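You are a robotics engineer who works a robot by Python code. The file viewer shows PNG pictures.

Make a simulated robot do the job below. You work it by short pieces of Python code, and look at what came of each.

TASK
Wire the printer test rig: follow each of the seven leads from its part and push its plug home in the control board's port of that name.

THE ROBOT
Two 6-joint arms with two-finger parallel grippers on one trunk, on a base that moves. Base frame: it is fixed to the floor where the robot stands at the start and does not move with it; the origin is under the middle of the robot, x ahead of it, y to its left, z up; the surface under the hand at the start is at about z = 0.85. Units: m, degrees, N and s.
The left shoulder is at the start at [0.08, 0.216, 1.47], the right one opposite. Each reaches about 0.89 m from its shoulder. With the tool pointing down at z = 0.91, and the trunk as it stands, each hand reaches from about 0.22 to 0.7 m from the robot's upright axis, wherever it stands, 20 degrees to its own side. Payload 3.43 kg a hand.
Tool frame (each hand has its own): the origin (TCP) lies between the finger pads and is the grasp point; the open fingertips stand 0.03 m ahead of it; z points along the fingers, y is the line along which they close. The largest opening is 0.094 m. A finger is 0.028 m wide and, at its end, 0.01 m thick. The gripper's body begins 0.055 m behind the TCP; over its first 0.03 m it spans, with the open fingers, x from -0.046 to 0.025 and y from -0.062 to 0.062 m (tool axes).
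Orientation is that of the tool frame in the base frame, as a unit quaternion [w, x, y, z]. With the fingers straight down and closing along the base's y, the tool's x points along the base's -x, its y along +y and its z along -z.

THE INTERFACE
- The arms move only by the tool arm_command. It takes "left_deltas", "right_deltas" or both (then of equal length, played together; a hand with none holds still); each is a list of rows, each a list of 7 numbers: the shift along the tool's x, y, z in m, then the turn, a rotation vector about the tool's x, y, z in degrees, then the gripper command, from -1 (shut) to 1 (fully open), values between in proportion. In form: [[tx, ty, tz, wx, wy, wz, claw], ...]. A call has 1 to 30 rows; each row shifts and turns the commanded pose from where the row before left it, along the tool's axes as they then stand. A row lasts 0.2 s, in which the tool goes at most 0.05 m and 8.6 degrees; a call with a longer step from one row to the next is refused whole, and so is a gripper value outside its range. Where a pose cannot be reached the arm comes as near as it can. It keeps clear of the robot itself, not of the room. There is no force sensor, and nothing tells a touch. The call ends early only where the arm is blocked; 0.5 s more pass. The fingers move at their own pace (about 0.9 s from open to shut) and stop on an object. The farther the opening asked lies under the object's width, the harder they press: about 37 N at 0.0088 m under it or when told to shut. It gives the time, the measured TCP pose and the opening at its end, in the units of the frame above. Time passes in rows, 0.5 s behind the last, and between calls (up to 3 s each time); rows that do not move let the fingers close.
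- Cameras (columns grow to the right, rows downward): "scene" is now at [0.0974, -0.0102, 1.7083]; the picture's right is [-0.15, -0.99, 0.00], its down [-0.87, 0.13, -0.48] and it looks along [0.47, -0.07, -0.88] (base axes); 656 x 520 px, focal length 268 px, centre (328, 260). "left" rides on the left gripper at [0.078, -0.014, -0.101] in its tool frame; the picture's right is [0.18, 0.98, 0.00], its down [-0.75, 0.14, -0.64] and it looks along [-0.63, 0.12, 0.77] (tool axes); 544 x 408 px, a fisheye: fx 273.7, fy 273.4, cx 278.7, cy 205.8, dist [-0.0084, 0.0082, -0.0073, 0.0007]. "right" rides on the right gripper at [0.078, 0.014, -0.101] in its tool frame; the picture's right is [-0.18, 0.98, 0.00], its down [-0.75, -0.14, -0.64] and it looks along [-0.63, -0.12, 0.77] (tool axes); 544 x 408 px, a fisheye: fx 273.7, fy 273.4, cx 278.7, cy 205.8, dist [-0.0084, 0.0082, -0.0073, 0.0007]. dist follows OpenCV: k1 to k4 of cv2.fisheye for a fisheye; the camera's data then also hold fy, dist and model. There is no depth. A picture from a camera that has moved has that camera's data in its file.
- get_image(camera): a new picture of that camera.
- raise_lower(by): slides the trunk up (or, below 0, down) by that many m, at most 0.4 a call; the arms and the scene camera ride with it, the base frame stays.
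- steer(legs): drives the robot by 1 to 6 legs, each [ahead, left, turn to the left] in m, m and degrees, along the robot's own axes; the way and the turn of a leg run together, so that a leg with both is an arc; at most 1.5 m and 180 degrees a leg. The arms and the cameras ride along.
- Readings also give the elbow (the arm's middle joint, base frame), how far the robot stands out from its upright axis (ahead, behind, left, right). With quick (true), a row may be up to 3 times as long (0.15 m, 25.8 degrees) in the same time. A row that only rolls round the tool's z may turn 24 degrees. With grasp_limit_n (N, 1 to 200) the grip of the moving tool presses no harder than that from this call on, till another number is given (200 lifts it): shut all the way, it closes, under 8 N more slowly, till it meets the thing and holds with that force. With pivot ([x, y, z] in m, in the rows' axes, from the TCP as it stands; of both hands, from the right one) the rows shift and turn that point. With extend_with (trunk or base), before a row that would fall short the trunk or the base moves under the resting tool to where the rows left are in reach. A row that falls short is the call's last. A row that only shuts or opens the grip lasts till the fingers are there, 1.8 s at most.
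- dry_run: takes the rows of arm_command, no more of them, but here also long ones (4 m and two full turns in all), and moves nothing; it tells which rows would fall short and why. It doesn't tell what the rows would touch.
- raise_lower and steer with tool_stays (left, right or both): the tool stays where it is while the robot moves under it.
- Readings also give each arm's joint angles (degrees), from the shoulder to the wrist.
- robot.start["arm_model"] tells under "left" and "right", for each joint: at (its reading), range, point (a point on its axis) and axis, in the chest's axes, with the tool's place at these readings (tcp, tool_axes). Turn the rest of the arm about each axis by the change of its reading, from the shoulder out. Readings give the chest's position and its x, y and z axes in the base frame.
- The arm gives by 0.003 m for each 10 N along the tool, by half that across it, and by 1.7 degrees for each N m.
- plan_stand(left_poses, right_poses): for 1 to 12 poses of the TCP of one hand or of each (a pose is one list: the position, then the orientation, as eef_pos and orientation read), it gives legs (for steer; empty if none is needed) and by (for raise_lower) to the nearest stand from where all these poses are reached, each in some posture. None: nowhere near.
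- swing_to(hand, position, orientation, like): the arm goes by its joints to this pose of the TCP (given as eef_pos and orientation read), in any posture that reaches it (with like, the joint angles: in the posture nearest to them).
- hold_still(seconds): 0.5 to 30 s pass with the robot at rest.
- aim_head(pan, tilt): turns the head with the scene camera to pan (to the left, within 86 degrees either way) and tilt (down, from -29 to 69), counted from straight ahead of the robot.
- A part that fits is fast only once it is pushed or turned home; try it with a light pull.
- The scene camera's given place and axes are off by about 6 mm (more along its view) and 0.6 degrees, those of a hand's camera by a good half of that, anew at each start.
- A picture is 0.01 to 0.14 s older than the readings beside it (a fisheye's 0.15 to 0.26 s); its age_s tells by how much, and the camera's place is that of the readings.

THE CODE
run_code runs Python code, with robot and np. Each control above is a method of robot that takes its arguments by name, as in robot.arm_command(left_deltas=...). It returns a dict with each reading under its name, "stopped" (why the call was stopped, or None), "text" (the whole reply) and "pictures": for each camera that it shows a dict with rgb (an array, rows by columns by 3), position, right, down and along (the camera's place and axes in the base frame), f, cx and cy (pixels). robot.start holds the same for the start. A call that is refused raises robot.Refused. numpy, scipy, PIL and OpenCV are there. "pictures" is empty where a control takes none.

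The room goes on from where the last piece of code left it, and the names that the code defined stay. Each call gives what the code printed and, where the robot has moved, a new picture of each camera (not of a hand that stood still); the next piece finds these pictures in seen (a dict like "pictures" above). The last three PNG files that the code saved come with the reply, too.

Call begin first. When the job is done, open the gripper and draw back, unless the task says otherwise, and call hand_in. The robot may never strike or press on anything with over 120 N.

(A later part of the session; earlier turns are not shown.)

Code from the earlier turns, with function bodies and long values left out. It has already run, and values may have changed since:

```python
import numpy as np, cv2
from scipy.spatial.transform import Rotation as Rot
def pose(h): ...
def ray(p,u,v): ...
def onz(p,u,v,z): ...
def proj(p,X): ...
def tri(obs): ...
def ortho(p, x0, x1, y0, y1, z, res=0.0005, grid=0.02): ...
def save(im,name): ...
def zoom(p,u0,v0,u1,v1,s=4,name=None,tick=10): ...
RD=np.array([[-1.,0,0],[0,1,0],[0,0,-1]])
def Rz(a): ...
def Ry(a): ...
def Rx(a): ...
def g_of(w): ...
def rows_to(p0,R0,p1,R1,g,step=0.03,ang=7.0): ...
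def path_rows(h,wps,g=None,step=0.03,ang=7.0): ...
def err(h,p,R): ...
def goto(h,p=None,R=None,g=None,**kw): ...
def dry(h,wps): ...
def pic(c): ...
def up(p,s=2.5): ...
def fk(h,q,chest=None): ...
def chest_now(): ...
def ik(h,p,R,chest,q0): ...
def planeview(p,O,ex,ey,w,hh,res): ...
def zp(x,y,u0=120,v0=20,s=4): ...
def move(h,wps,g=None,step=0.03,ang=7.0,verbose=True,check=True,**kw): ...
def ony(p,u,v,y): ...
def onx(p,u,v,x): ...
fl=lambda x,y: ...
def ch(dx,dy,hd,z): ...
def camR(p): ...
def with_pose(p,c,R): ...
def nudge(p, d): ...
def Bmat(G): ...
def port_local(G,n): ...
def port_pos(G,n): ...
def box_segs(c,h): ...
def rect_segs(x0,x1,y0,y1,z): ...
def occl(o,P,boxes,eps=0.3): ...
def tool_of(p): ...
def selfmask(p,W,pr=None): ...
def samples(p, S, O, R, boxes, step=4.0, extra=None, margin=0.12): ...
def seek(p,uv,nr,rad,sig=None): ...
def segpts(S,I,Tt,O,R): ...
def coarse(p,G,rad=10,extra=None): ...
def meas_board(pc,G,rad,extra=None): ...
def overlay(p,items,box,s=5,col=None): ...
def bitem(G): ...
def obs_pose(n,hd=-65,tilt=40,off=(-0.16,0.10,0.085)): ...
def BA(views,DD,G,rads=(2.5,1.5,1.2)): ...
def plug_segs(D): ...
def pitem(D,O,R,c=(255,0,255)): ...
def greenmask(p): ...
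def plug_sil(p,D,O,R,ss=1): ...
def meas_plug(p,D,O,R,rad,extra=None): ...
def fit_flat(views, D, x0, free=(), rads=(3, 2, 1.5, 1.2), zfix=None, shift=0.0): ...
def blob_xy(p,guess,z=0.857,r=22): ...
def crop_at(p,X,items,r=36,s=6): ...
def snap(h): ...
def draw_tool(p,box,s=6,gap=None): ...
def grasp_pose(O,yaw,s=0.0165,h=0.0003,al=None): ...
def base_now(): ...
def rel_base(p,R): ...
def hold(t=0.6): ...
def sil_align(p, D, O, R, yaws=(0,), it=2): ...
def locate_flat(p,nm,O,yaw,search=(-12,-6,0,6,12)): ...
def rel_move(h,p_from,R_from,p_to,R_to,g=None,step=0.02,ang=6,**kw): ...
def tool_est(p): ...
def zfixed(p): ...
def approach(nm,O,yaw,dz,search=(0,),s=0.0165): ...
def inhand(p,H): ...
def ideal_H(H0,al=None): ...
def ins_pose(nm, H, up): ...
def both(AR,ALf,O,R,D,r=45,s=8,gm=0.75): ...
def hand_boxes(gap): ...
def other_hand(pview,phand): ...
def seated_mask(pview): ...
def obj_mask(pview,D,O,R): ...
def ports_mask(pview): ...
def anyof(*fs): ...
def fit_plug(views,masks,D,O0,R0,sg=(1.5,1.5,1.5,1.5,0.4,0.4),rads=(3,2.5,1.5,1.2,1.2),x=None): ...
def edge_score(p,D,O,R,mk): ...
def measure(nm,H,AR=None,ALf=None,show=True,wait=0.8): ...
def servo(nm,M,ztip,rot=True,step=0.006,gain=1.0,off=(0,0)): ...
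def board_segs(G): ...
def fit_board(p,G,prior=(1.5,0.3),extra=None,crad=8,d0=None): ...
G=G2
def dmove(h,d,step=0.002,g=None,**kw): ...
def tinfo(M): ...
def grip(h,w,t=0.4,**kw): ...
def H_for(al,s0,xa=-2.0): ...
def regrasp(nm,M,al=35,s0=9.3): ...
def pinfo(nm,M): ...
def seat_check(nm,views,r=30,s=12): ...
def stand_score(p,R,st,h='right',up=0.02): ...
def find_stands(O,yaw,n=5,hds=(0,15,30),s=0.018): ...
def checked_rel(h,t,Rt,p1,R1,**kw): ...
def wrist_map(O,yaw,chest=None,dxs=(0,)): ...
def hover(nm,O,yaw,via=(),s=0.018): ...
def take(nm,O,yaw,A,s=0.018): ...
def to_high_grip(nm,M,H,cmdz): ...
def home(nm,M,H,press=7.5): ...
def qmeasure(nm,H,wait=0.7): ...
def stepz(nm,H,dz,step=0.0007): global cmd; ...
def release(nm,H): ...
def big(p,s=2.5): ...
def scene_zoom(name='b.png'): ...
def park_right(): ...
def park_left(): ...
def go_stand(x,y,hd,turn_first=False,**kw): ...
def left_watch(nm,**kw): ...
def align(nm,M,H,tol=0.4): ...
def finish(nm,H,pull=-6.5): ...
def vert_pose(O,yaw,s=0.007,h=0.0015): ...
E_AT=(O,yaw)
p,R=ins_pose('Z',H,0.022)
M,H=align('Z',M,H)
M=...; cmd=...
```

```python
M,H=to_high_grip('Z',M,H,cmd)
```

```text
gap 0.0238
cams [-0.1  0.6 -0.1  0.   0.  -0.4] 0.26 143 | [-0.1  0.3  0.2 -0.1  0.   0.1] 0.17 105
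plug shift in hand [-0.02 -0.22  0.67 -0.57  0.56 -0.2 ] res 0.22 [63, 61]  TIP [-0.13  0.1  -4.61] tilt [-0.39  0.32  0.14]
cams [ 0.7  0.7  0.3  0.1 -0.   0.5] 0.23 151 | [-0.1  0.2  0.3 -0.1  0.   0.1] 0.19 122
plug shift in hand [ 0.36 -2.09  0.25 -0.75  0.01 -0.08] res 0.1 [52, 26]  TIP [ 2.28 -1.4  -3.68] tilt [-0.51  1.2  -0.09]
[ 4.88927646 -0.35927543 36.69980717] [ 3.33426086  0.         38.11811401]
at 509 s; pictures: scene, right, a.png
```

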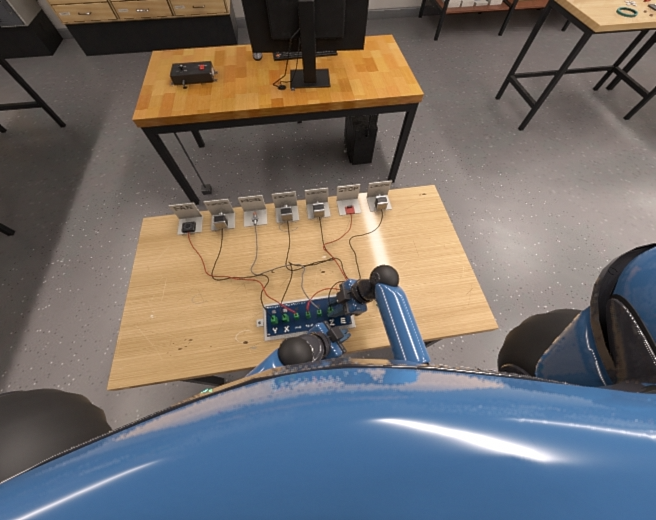

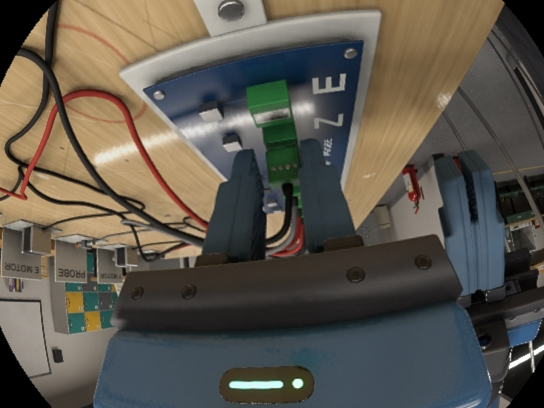

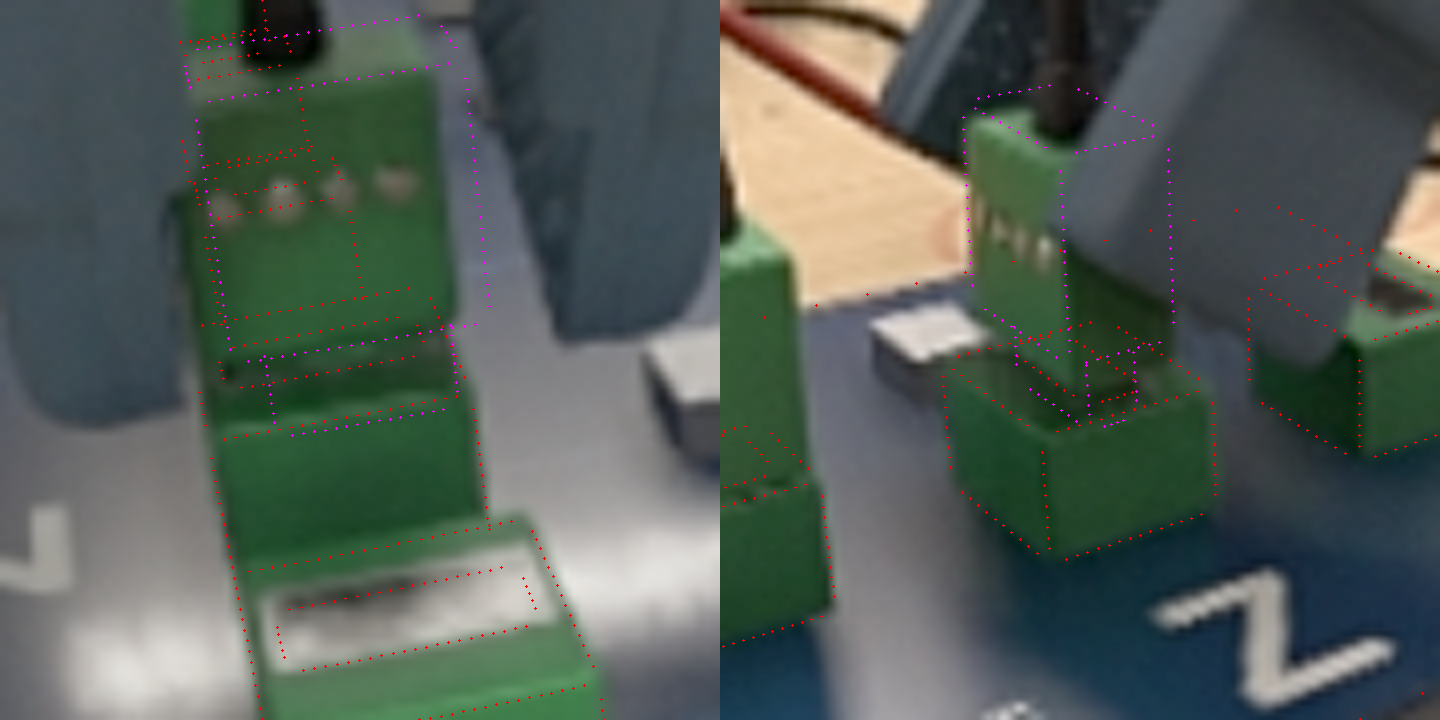

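```python
def recentre(nm,M,depth,H2):
    for k in range(3):
        Op=port_pos(G,nm)+[0,0,(depth+7.9)/1000]
        Rt=Rz(G['yaw'])@H2[1].T; t=Op-Rt@H2[0]; e=(t-M['t'])*1000; print('tool off',e.round(2),np.degrees(Rot.from_matrix(Rt@M['Rt'].T).as_rotvec()).round(2))
        if abs(e[0])<0.5 and np.abs(e).max()<1.0: break
        rel_move('right',M['t'],M['Rt'],t,Rt if k==0 else M['Rt'],step=0.001,ang=0.5); M=qmeasure(nm,H2)
    print(M['tip'].round(2),M['H'][0]*1000); save(M['im'],'a.png'); return M
H=H_for(35,9.3); M=recentre('Z',M,-4.6,H)
```

```text
tool off [-2.77 -0.62 -0.58] [-0.24 -1.18  0.  ]
tool off [1.84 0.31 0.67] [ 0.6   0.78 -0.2 ]
tool off [-0.23 -0.06  0.23] [ 0.6   0.71 -0.2 ]
[ 0.16 -0.22 -4.64] [ 2.98004555  0.42594898 37.88845117]
at 512 s; pictures: scene, a.png
```

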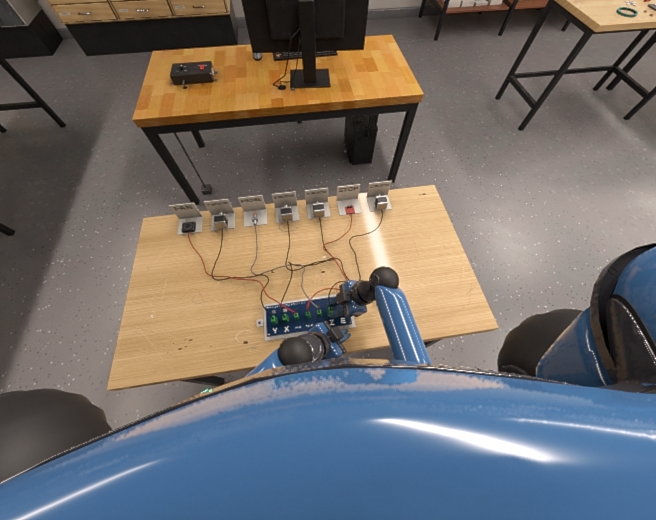

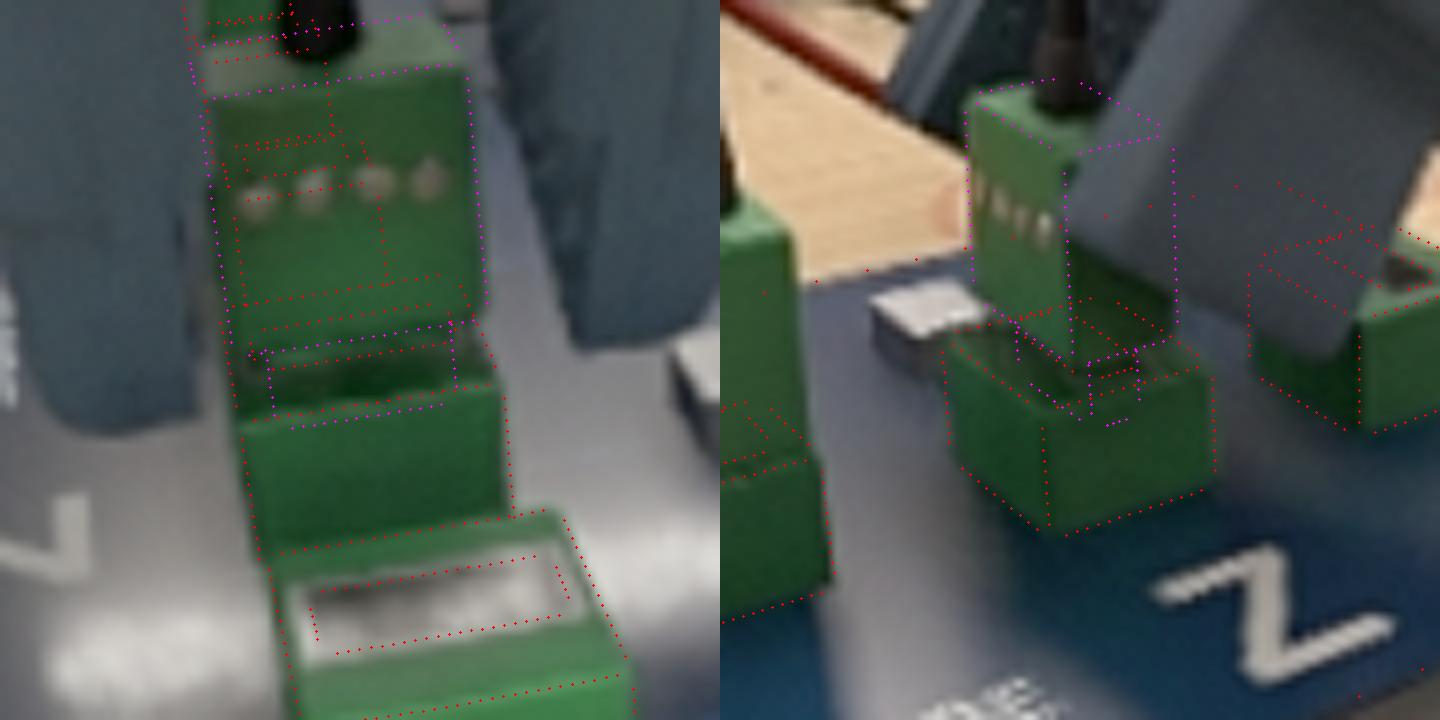

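```python
H=ideal_H(M['H'],35)
print(grip('right',None)); M=qmeasure('Z',H); cmd=M['tip'][2]; print(M['tip'])
for c in(-10,-13,-16):
    M=stepz('Z',H,c-cmd,0.0012); pinfo('Z',M)
save(M['im'],'a.png')
```

```text
0.0177
[ 0.19550349  0.09920831 -4.47281834]
cmd -10.0 tip -6.31 defl -3.69 toolz 909.63 tilt -0.20 [0.02 0.16]
   tool z 909.6 tool tilt [-0.2  -0.68  0.29] port edge at tool z 33.7
cmd -13.0 tip -6.54 defl -6.46 toolz 909.00 tilt 0.26 [-0.45  0.73]
   tool z 909.0 tool tilt [ 0.26 -0.41  0.19] port edge at tool z 32.9
cmd -16.0 tip -6.73 defl -9.27 toolz 908.77 tilt 0.72 [-1.24  1.08]
   tool z 908.8 tool tilt [ 0.72 -0.6  -0.09] port edge at tool z 32.8
at 519 s; pictures: scene, right, a.png
```

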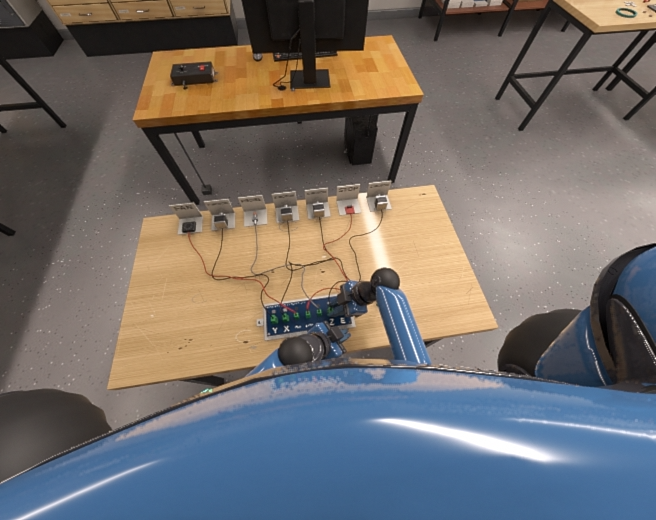

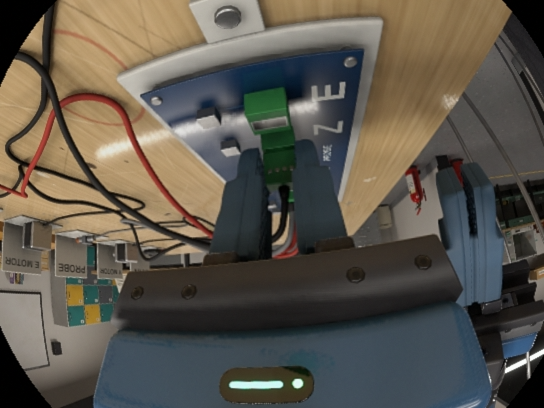

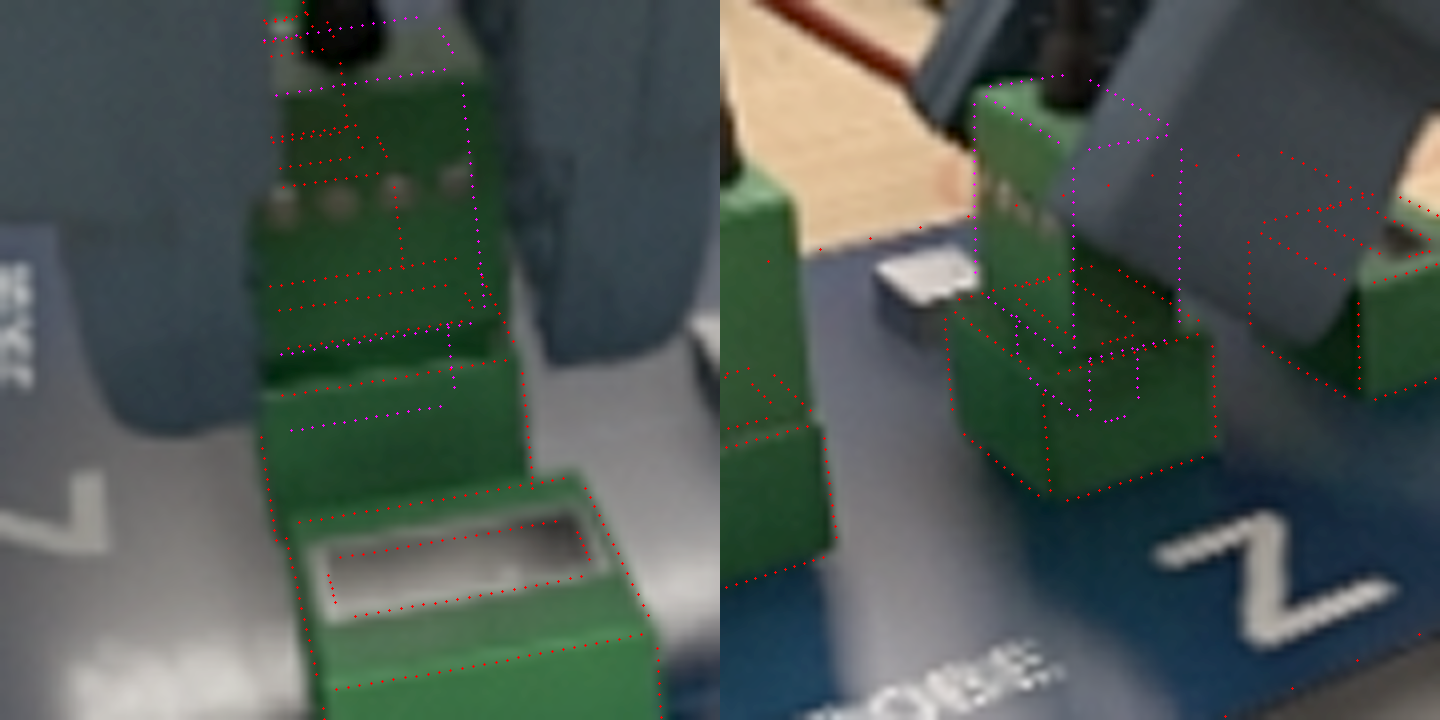

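```python
def finish2(nm,H,pull=-7.0):
    z=[]
    for c in(-9.5,pull,-14):
        M=stepz(nm,H,c-cmd,0.0008); z.append(M['t'][2]*1000)
    print('tool z',np.round(z,2))
    dmove('right',[0,0,-10-cmd],step=0.001)
    release(nm,H)
finish2('Z',H)
S=scene_zoom()
```

```text
cmd -9.5 tip -6.55 defl -2.95 toolz 908.96 tilt 0.25 [-0.44  0.68]
cmd -7.0 tip -6.89 defl -0.11 toolz 909.14 tilt -0.53 [-1.41  1.16]
cmd -14.0 tip -6.93 defl -7.07 toolz 908.72 tilt 0.36 [0.12 0.41]
tool z [908.96 909.14 908.72]
gap 0.0257
after opening tip [ 0.29 -0.25 -9.18] tool z 907.6
Z shoulder over port [-0.05  0.2   0.36] tilt [ 1.1  1.  -0.8] res 0.3 [46, 65]
at 532 s; pictures: scene, right, a.png, b.png
```

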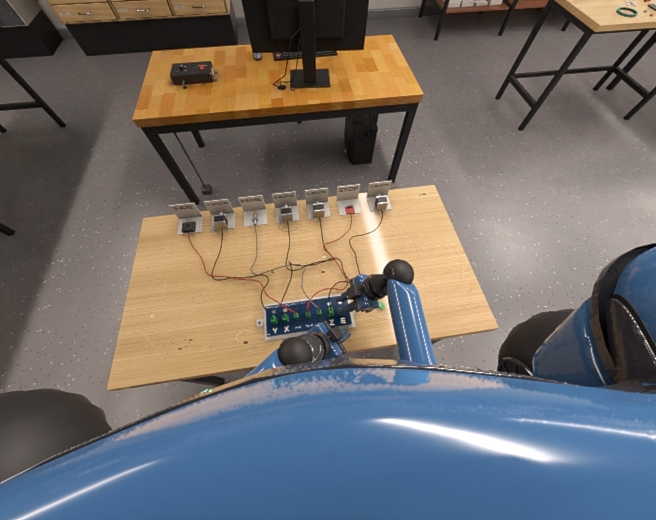

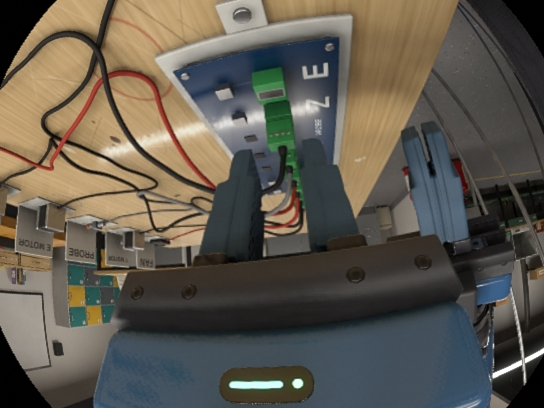

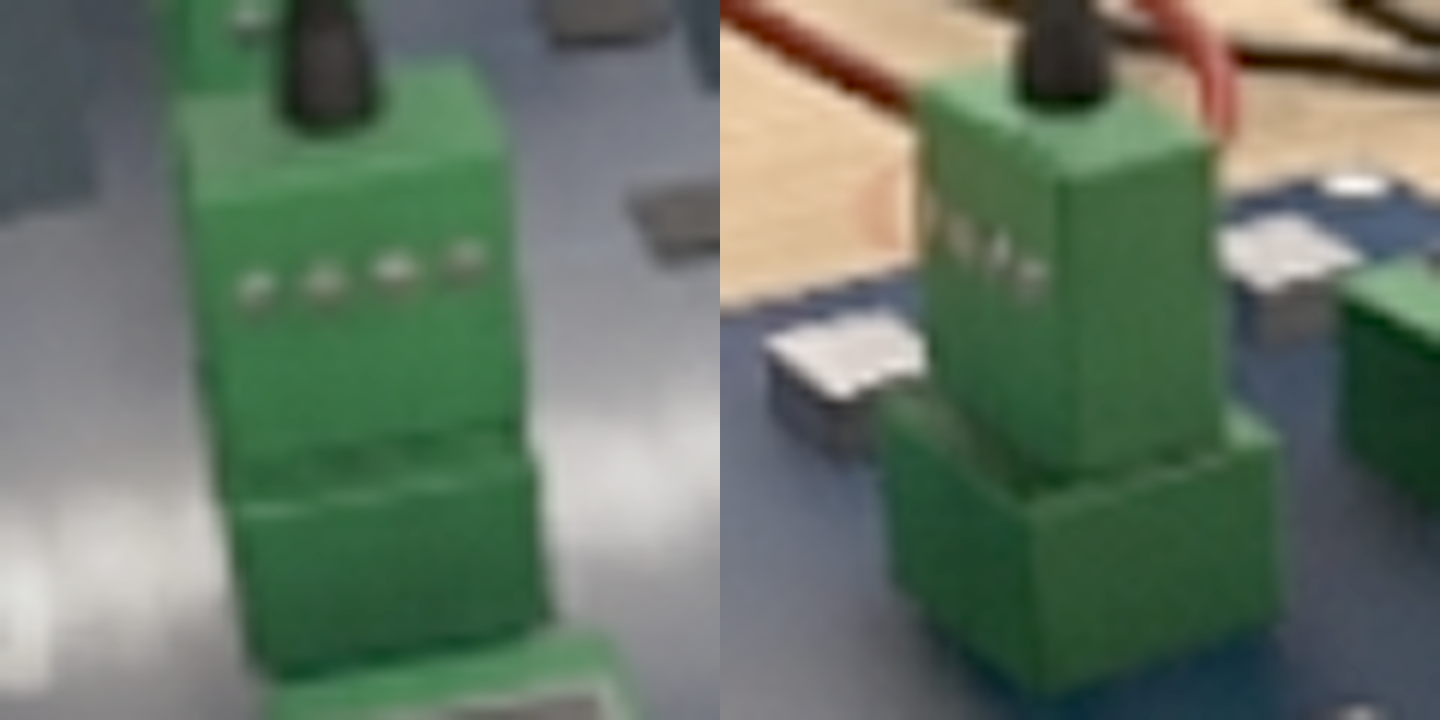

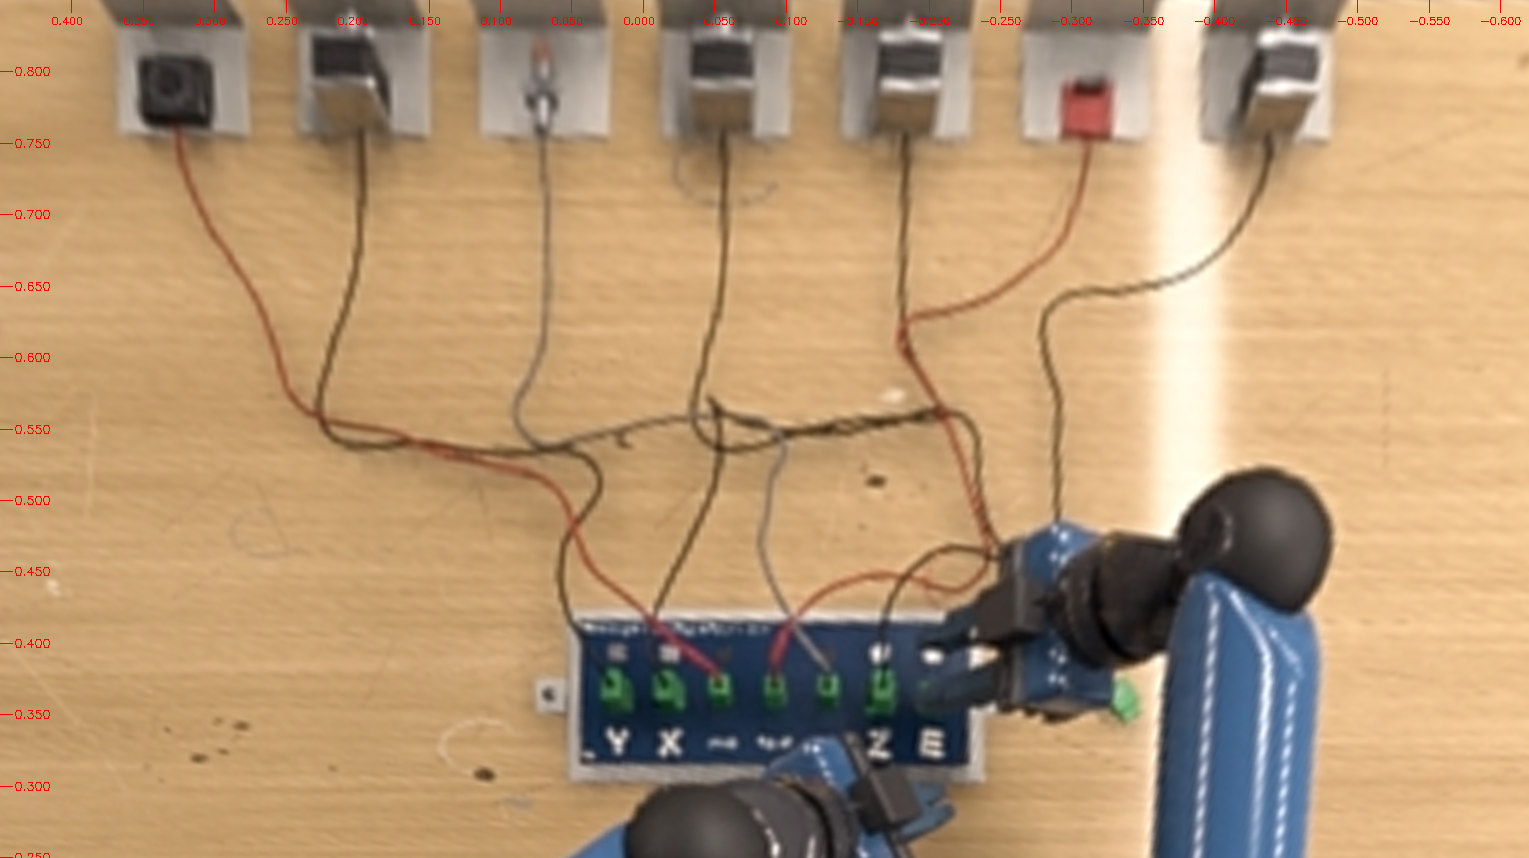

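```python
O,yaw=E_AT; p,R=grasp_pose(O,yaw,0.018); res=[]
for dx in(-0.14,-0.12,-0.10,-0.08,-0.06,-0.04,-0.02):
    for dy in(-0.143,-0.1,-0.05,0):
        sc,q=stand_score(p,R,(dx,dy,0,1.47)); res.append((round(float(sc),1),(dx,dy),q.tolist()))
for r_ in sorted(res,key=lambda t:-t[0])[:6]: print(r_)
```

```text
(4.8, (-0.1, 0), [5.0, 29.2, 0.0, 42.9, -22.6, -105.3, -34.7])
(3.4, (-0.12, -0.05), [-0.7, 35.2, 0.0, 32.1, -19.0, -102.8, -27.8])
(2.9, (-0.12, 0), [4.8, 36.0, 0.0, 30.7, -22.0, -100.4, -32.4])
(2.6, (-0.12, -0.1), [-6.2, 36.5, 0.0, 29.7, -15.6, -103.2, -22.5])
(2.4, (-0.1, -0.05), [-0.7, 28.7, 0.0, 43.8, -19.4, -107.7, -29.5])
(2.3, (-0.08, 0), [5.2, 24.1, 0.0, 51.3, -23.1, -108.4, -36.3])
at 532 s; pictures: none, as the robot has not moved
```

```python
p,R=pose('right')
move('right',[(p+[-0.01,-0.025,0.04],R),([0.36,-0.31,1.0],Rz(55)@Ry(-30)@RD),([0.42,-0.37,1.02],Rz(30)@Ry(-18)@RD)])
park_left()
go_stand(-0.11,-0.05,0)
wrist_map(O,yaw)
O,yaw,A=hover('E',O,yaw,via=[([0.352,-0.333,0.95],Rz(30)@RD)])
```

```text
right at [0.4214, -0.3689, 1.0205] err [1.4 1.1 0.5] [0.09 0.15 0.29] gap 0.0257 q [15.0, -6.0, 0.0, 123.1, 13.1, -104.0, -40.7]
left at [0.4214, 0.1697, 1.0813] err [ 1.2 -0.5  1.3] [-0.05  0.06  0.02] gap 0.0024 q [20.2, -13.1, 0.0, 135.9, 16.8, -91.7, -25.0]
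base [-0.107 -0.05  -0.229] 1.469 [0.315, 0.2258, 1.0803] [0.315, -0.3133, 1.02]
0 0    -92   -99  -103  -106  -107  -108  -107  -104
0 0.015    -95  -102  -106  -109  -110  -111  -111  -109
0 0.03    -98  -104  -109  -112  -114  -114  -114  -114
0 0.05   -101  -108  -112  x  0  x  9  x 12  x 13  x 11
right at [0.3537, -0.3277, 0.9045] err [-2.5  2.5  1.1] [-0.27 -0.29 -0.06] gap 0.033 q [2.3, 16.4, 0.0, 73.1, -13.8, -109.2, -34.9]
E flat at [ 340.7 -339.7  855.6   31.4] res 0.19 cover 0.55
at 543 s; pictures: scene, right, left, a.png
```

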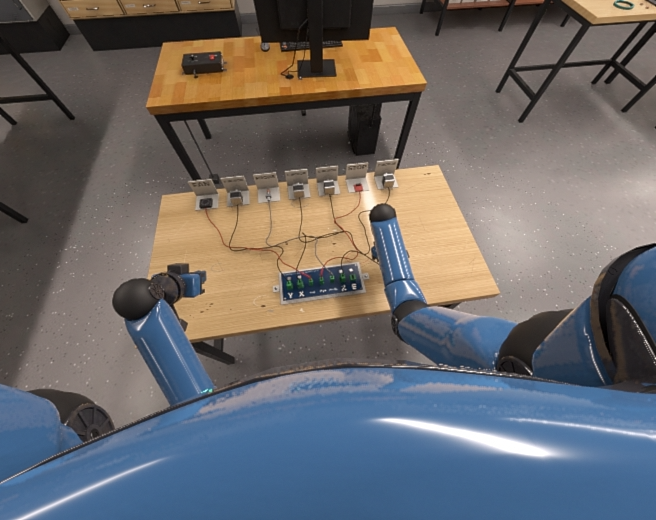

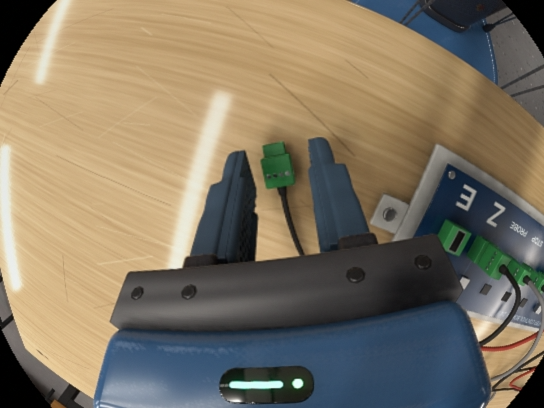

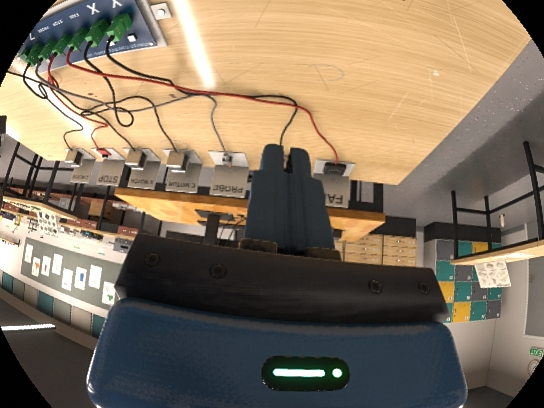

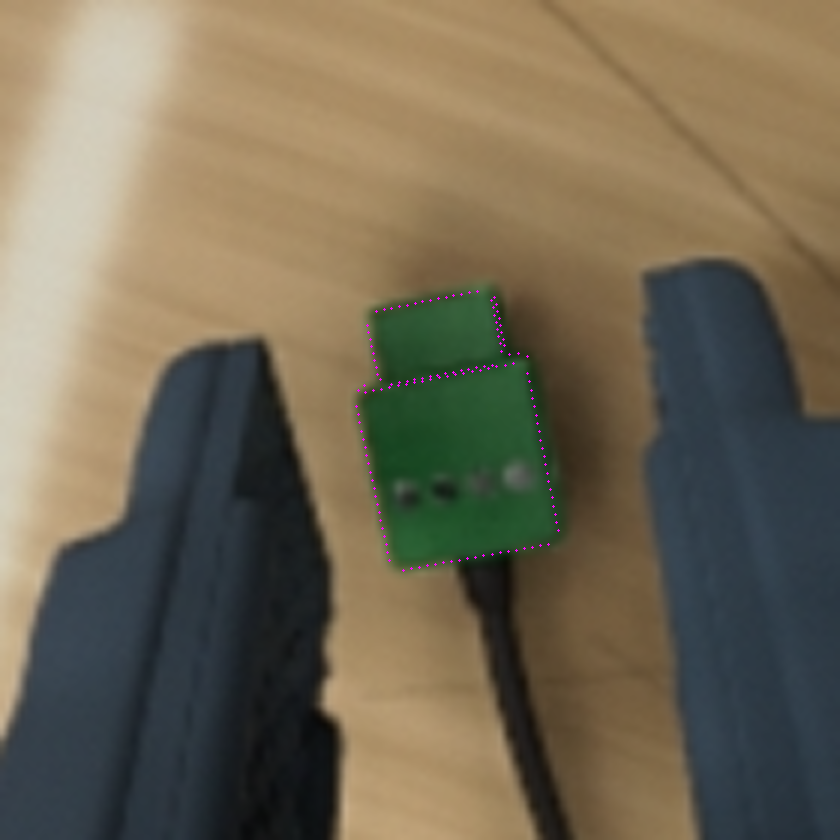

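```python
H=take('E',O,yaw,A)
print(H)
print(pose('right'))
```

```text
E flat at [ 339.7 -340.   855.6   31.1] res 0.19 cover 0.54
   corner s,side,h [19.3 -0. ] 9.1 q [-1.1, 30.5, 0.0, 42.4, -20.2, -107.9, -31.1]
E flat at [ 339.4 -340.2  855.6   32.2] res 0.29 cover 0.54
   corner s,side,h [18.2 -0.8] 0.8 q [-0.9, 31.1, 0.0, 39.7, -19.9, -105.7, -29.9]
gap 0.0177
right at [0.3439, -0.338, 0.9306] err [-1.1 -1.3 -0.8] [ 0.14 -0.07 -0.15] gap 0.0177 q [9.1, 6.4, 0.0, 94.1, -3.3, -104.2, -42.1]
gap 0.0177
(array([0.0030415 , 0.        , 0.03803838]), array([[ 0.        , -0.64278761, -0.76604444],
       [-1.        ,  0.        ,  0.        ],
       [ 0.        ,  0.76604444, -0.64278761]]))
(array([ 0.344 , -0.3379,  0.9305]), array([[-0.84422026, -0.5310461 , -0.07267867],
       [-0.52924134,  0.84734158, -0.04377047],
       [ 0.0848278 ,  0.00151264, -0.99639448]]))
at 552 s; pictures: scene, right, a.png
```

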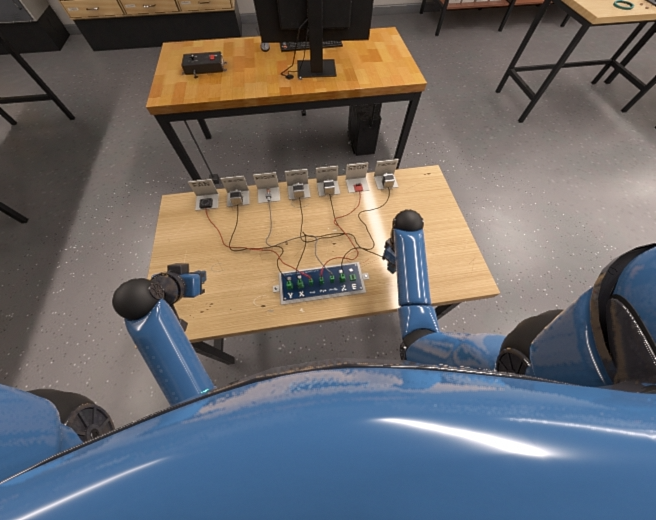

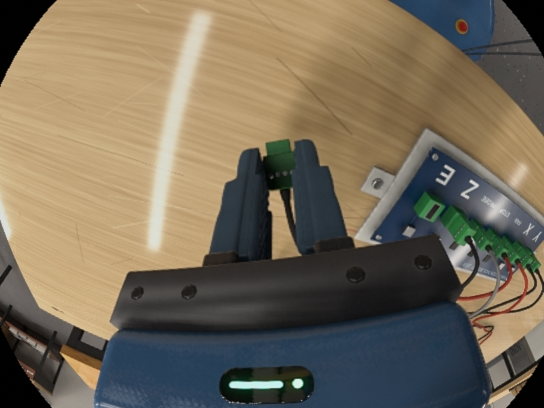

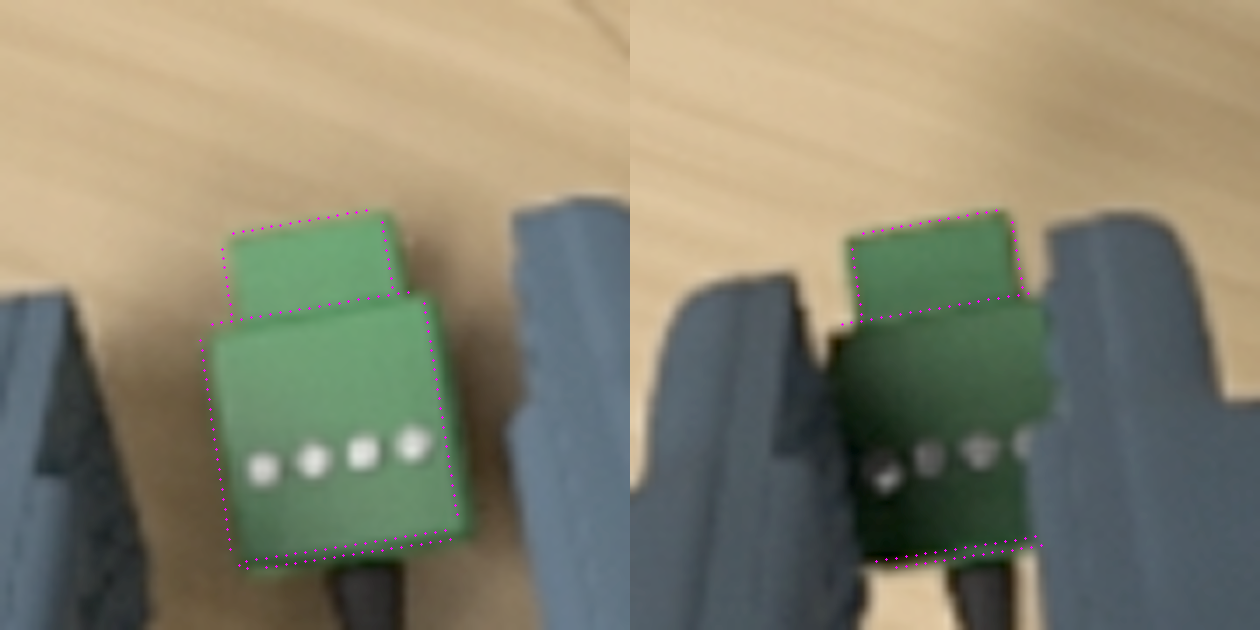

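```python
p,R=ins_pose('E',H,0.022)
print(p,R.round(3))
move('right',[([0.35,-0.33,0.96],Rz(40)@Ry(-10)@RD),([0.35,-0.30,0.96],Rz(60)@Ry(-35)@RD)],step=0.015,ang=6)
print(pose('right'))
scene_zoom()
```

```text
[ 0.34276198 -0.22921289  0.92435122] [[-0.003 -1.     0.003]
 [-0.643  0.004  0.766]
 [-0.766  0.    -0.643]]
right at [0.3505, -0.3002, 0.9606] err [ 0.5 -0.2  0.6] [ 0.21  0.05 -0.05] gap 0.0177 q [22.8, -0.6, 0.0, 101.1, 35.0, -94.6, -78.2]
(array([ 0.3505, -0.3002,  0.9606]), array([[-0.41065138, -0.86562935,  0.28644594],
       [-0.70695356,  0.50067845,  0.49953754],
       [-0.57583166,  0.0026318 , -0.81756405]]))
at 554 s; pictures: scene, right, b.png
```

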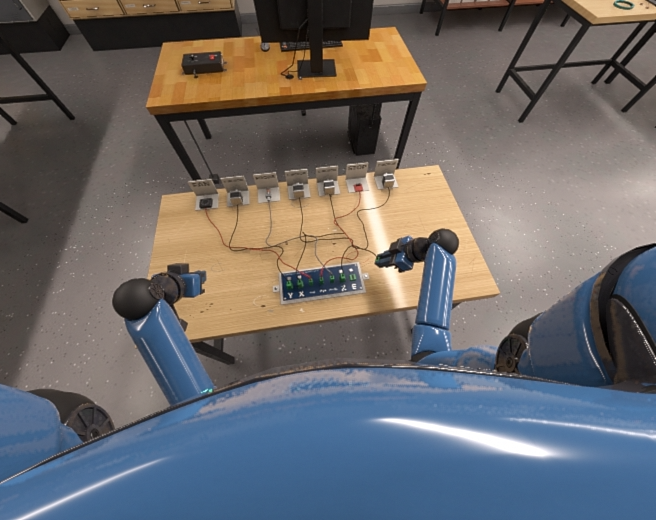

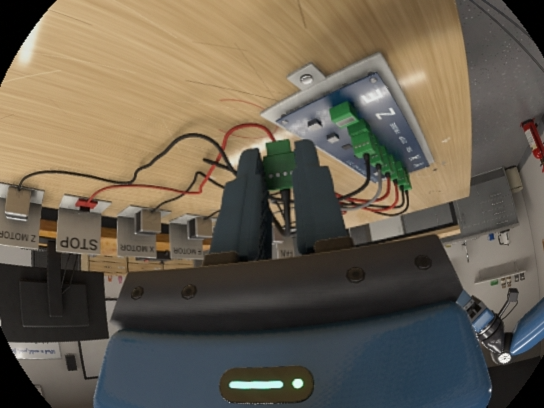

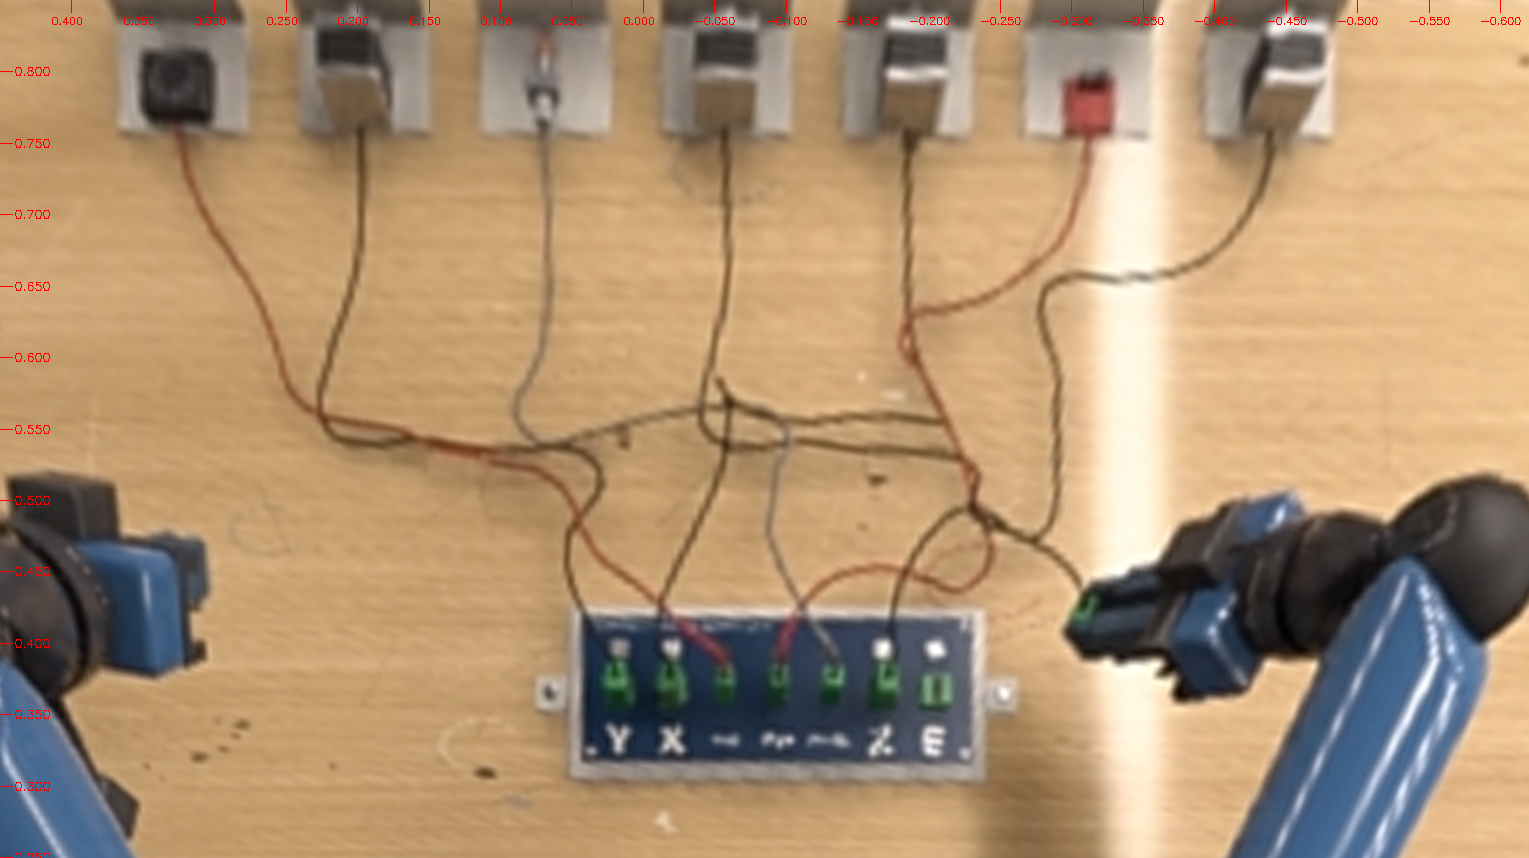

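```python
go_stand(0.0,-0.143,0.0,tool_stays='right')
print(pose('right'),pose('left'))
p,R=ins_pose('E',H,0.022)
move('right',[(p+np.array([0,-0.03,0.03]),R)],step=0.015,ang=6)
print(pose('right'))
scene_zoom()
```

```text
base [-0.    -0.144 -0.218] 1.4692 [0.4227, 0.1332, 1.0813] [0.3522, -0.2999, 0.9609]
(array([ 0.3522, -0.2999,  0.9609]), array([[-0.41352361, -0.86420889,  0.2866029 ],
       [-0.70716182,  0.50312564,  0.49677635],
       [-0.57351581,  0.00275412, -0.81918986]])) (array([0.4227, 0.1332, 1.0813]), array([[-0.80701517,  0.1752123 ,  0.56393897],
       [ 0.14410489,  0.98453032, -0.09966858],
       [-0.57267817,  0.00083231, -0.81977986]]))
right at [0.3414, -0.2582, 0.954] err [-1.4  1.  -0.4] [ 0.01 -0.22  0.3 ] gap 0.0177 q [12.0, -13.7, 0.0, 106.2, 49.7, -100.9, -96.2]
(array([ 0.3414, -0.2582,  0.954 ]), array([[ 0.00375787, -0.999992  ,  0.00136722],
       [-0.64259501, -0.00136722,  0.7662048 ],
       [-0.7661968 , -0.00375787, -0.64259501]]))
at 559 s; pictures: scene, right, left, b.png
```

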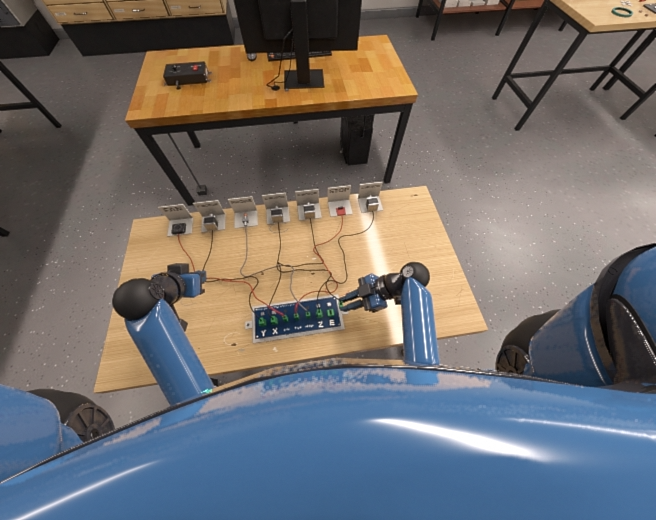

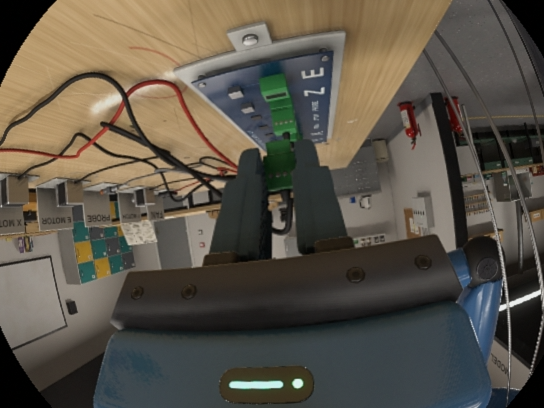

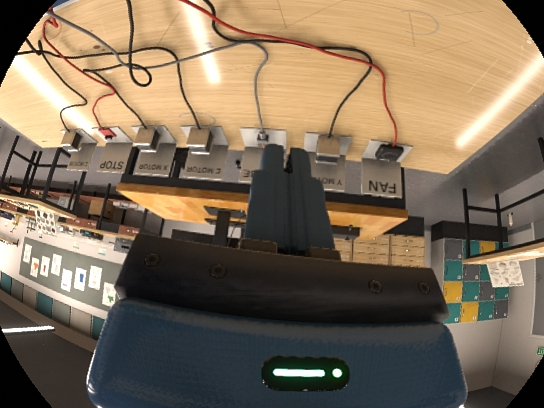

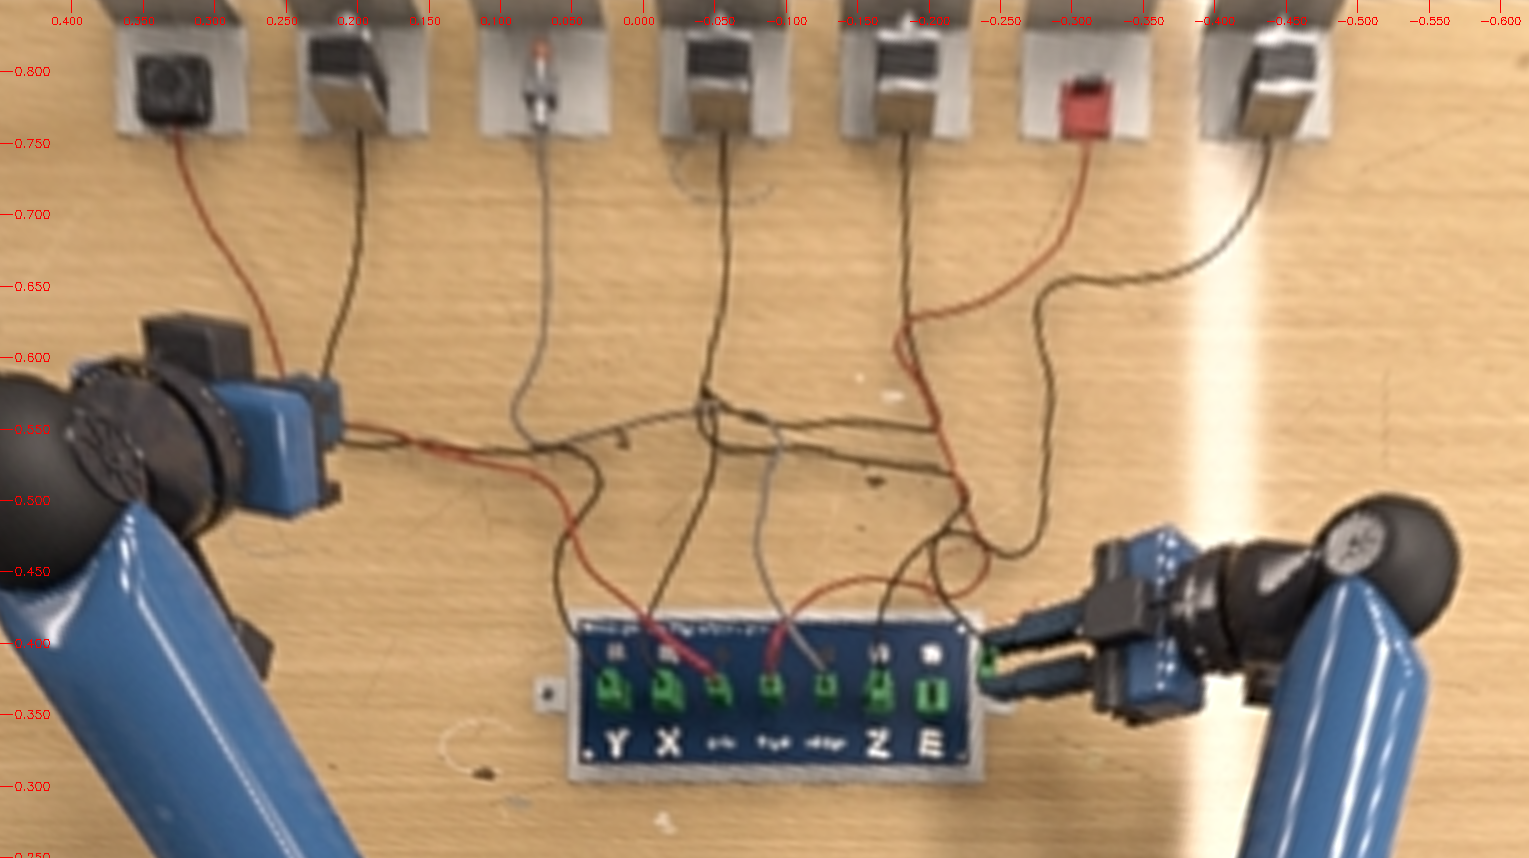

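```python
move('right',[(p,R)],step=0.012,ang=6)
left_watch('E')
M=measure('E',H,wait=1.0)
```

```text
right at [0.3431, -0.2288, 0.9248] err [0.3 0.4 0.4] [-0.06  0.43 -0.11] gap 0.0177 q [5.7, -13.8, 0.0, 101.0, 49.8, -92.6, -95.3]
left at [0.2535, -0.2143, 0.9323] err [ 1.5  0.9 -0.9] [-0.24  0.06 -0.1 ] gap 0.0024 q [-54.9, -24.2, 0.0, 114.7, 8.2, -50.9, -12.7]
cams [ 1.   0.2  0.6 -0.  -0.1 -0.2] 0.23 133 | [ 0.8  0.  -0.2 -0.1  0.1 -0. ] 0.2 140
plug shift in hand [ 0.29 -1.05  0.35  1.02 -0.14 -0.27] res 0.21 [61, 65]  TIP [-0.6  -0.25 16.63] tilt [ 1.14  0.14 -0.64]
at 566 s; pictures: scene, right, left, a.png
```

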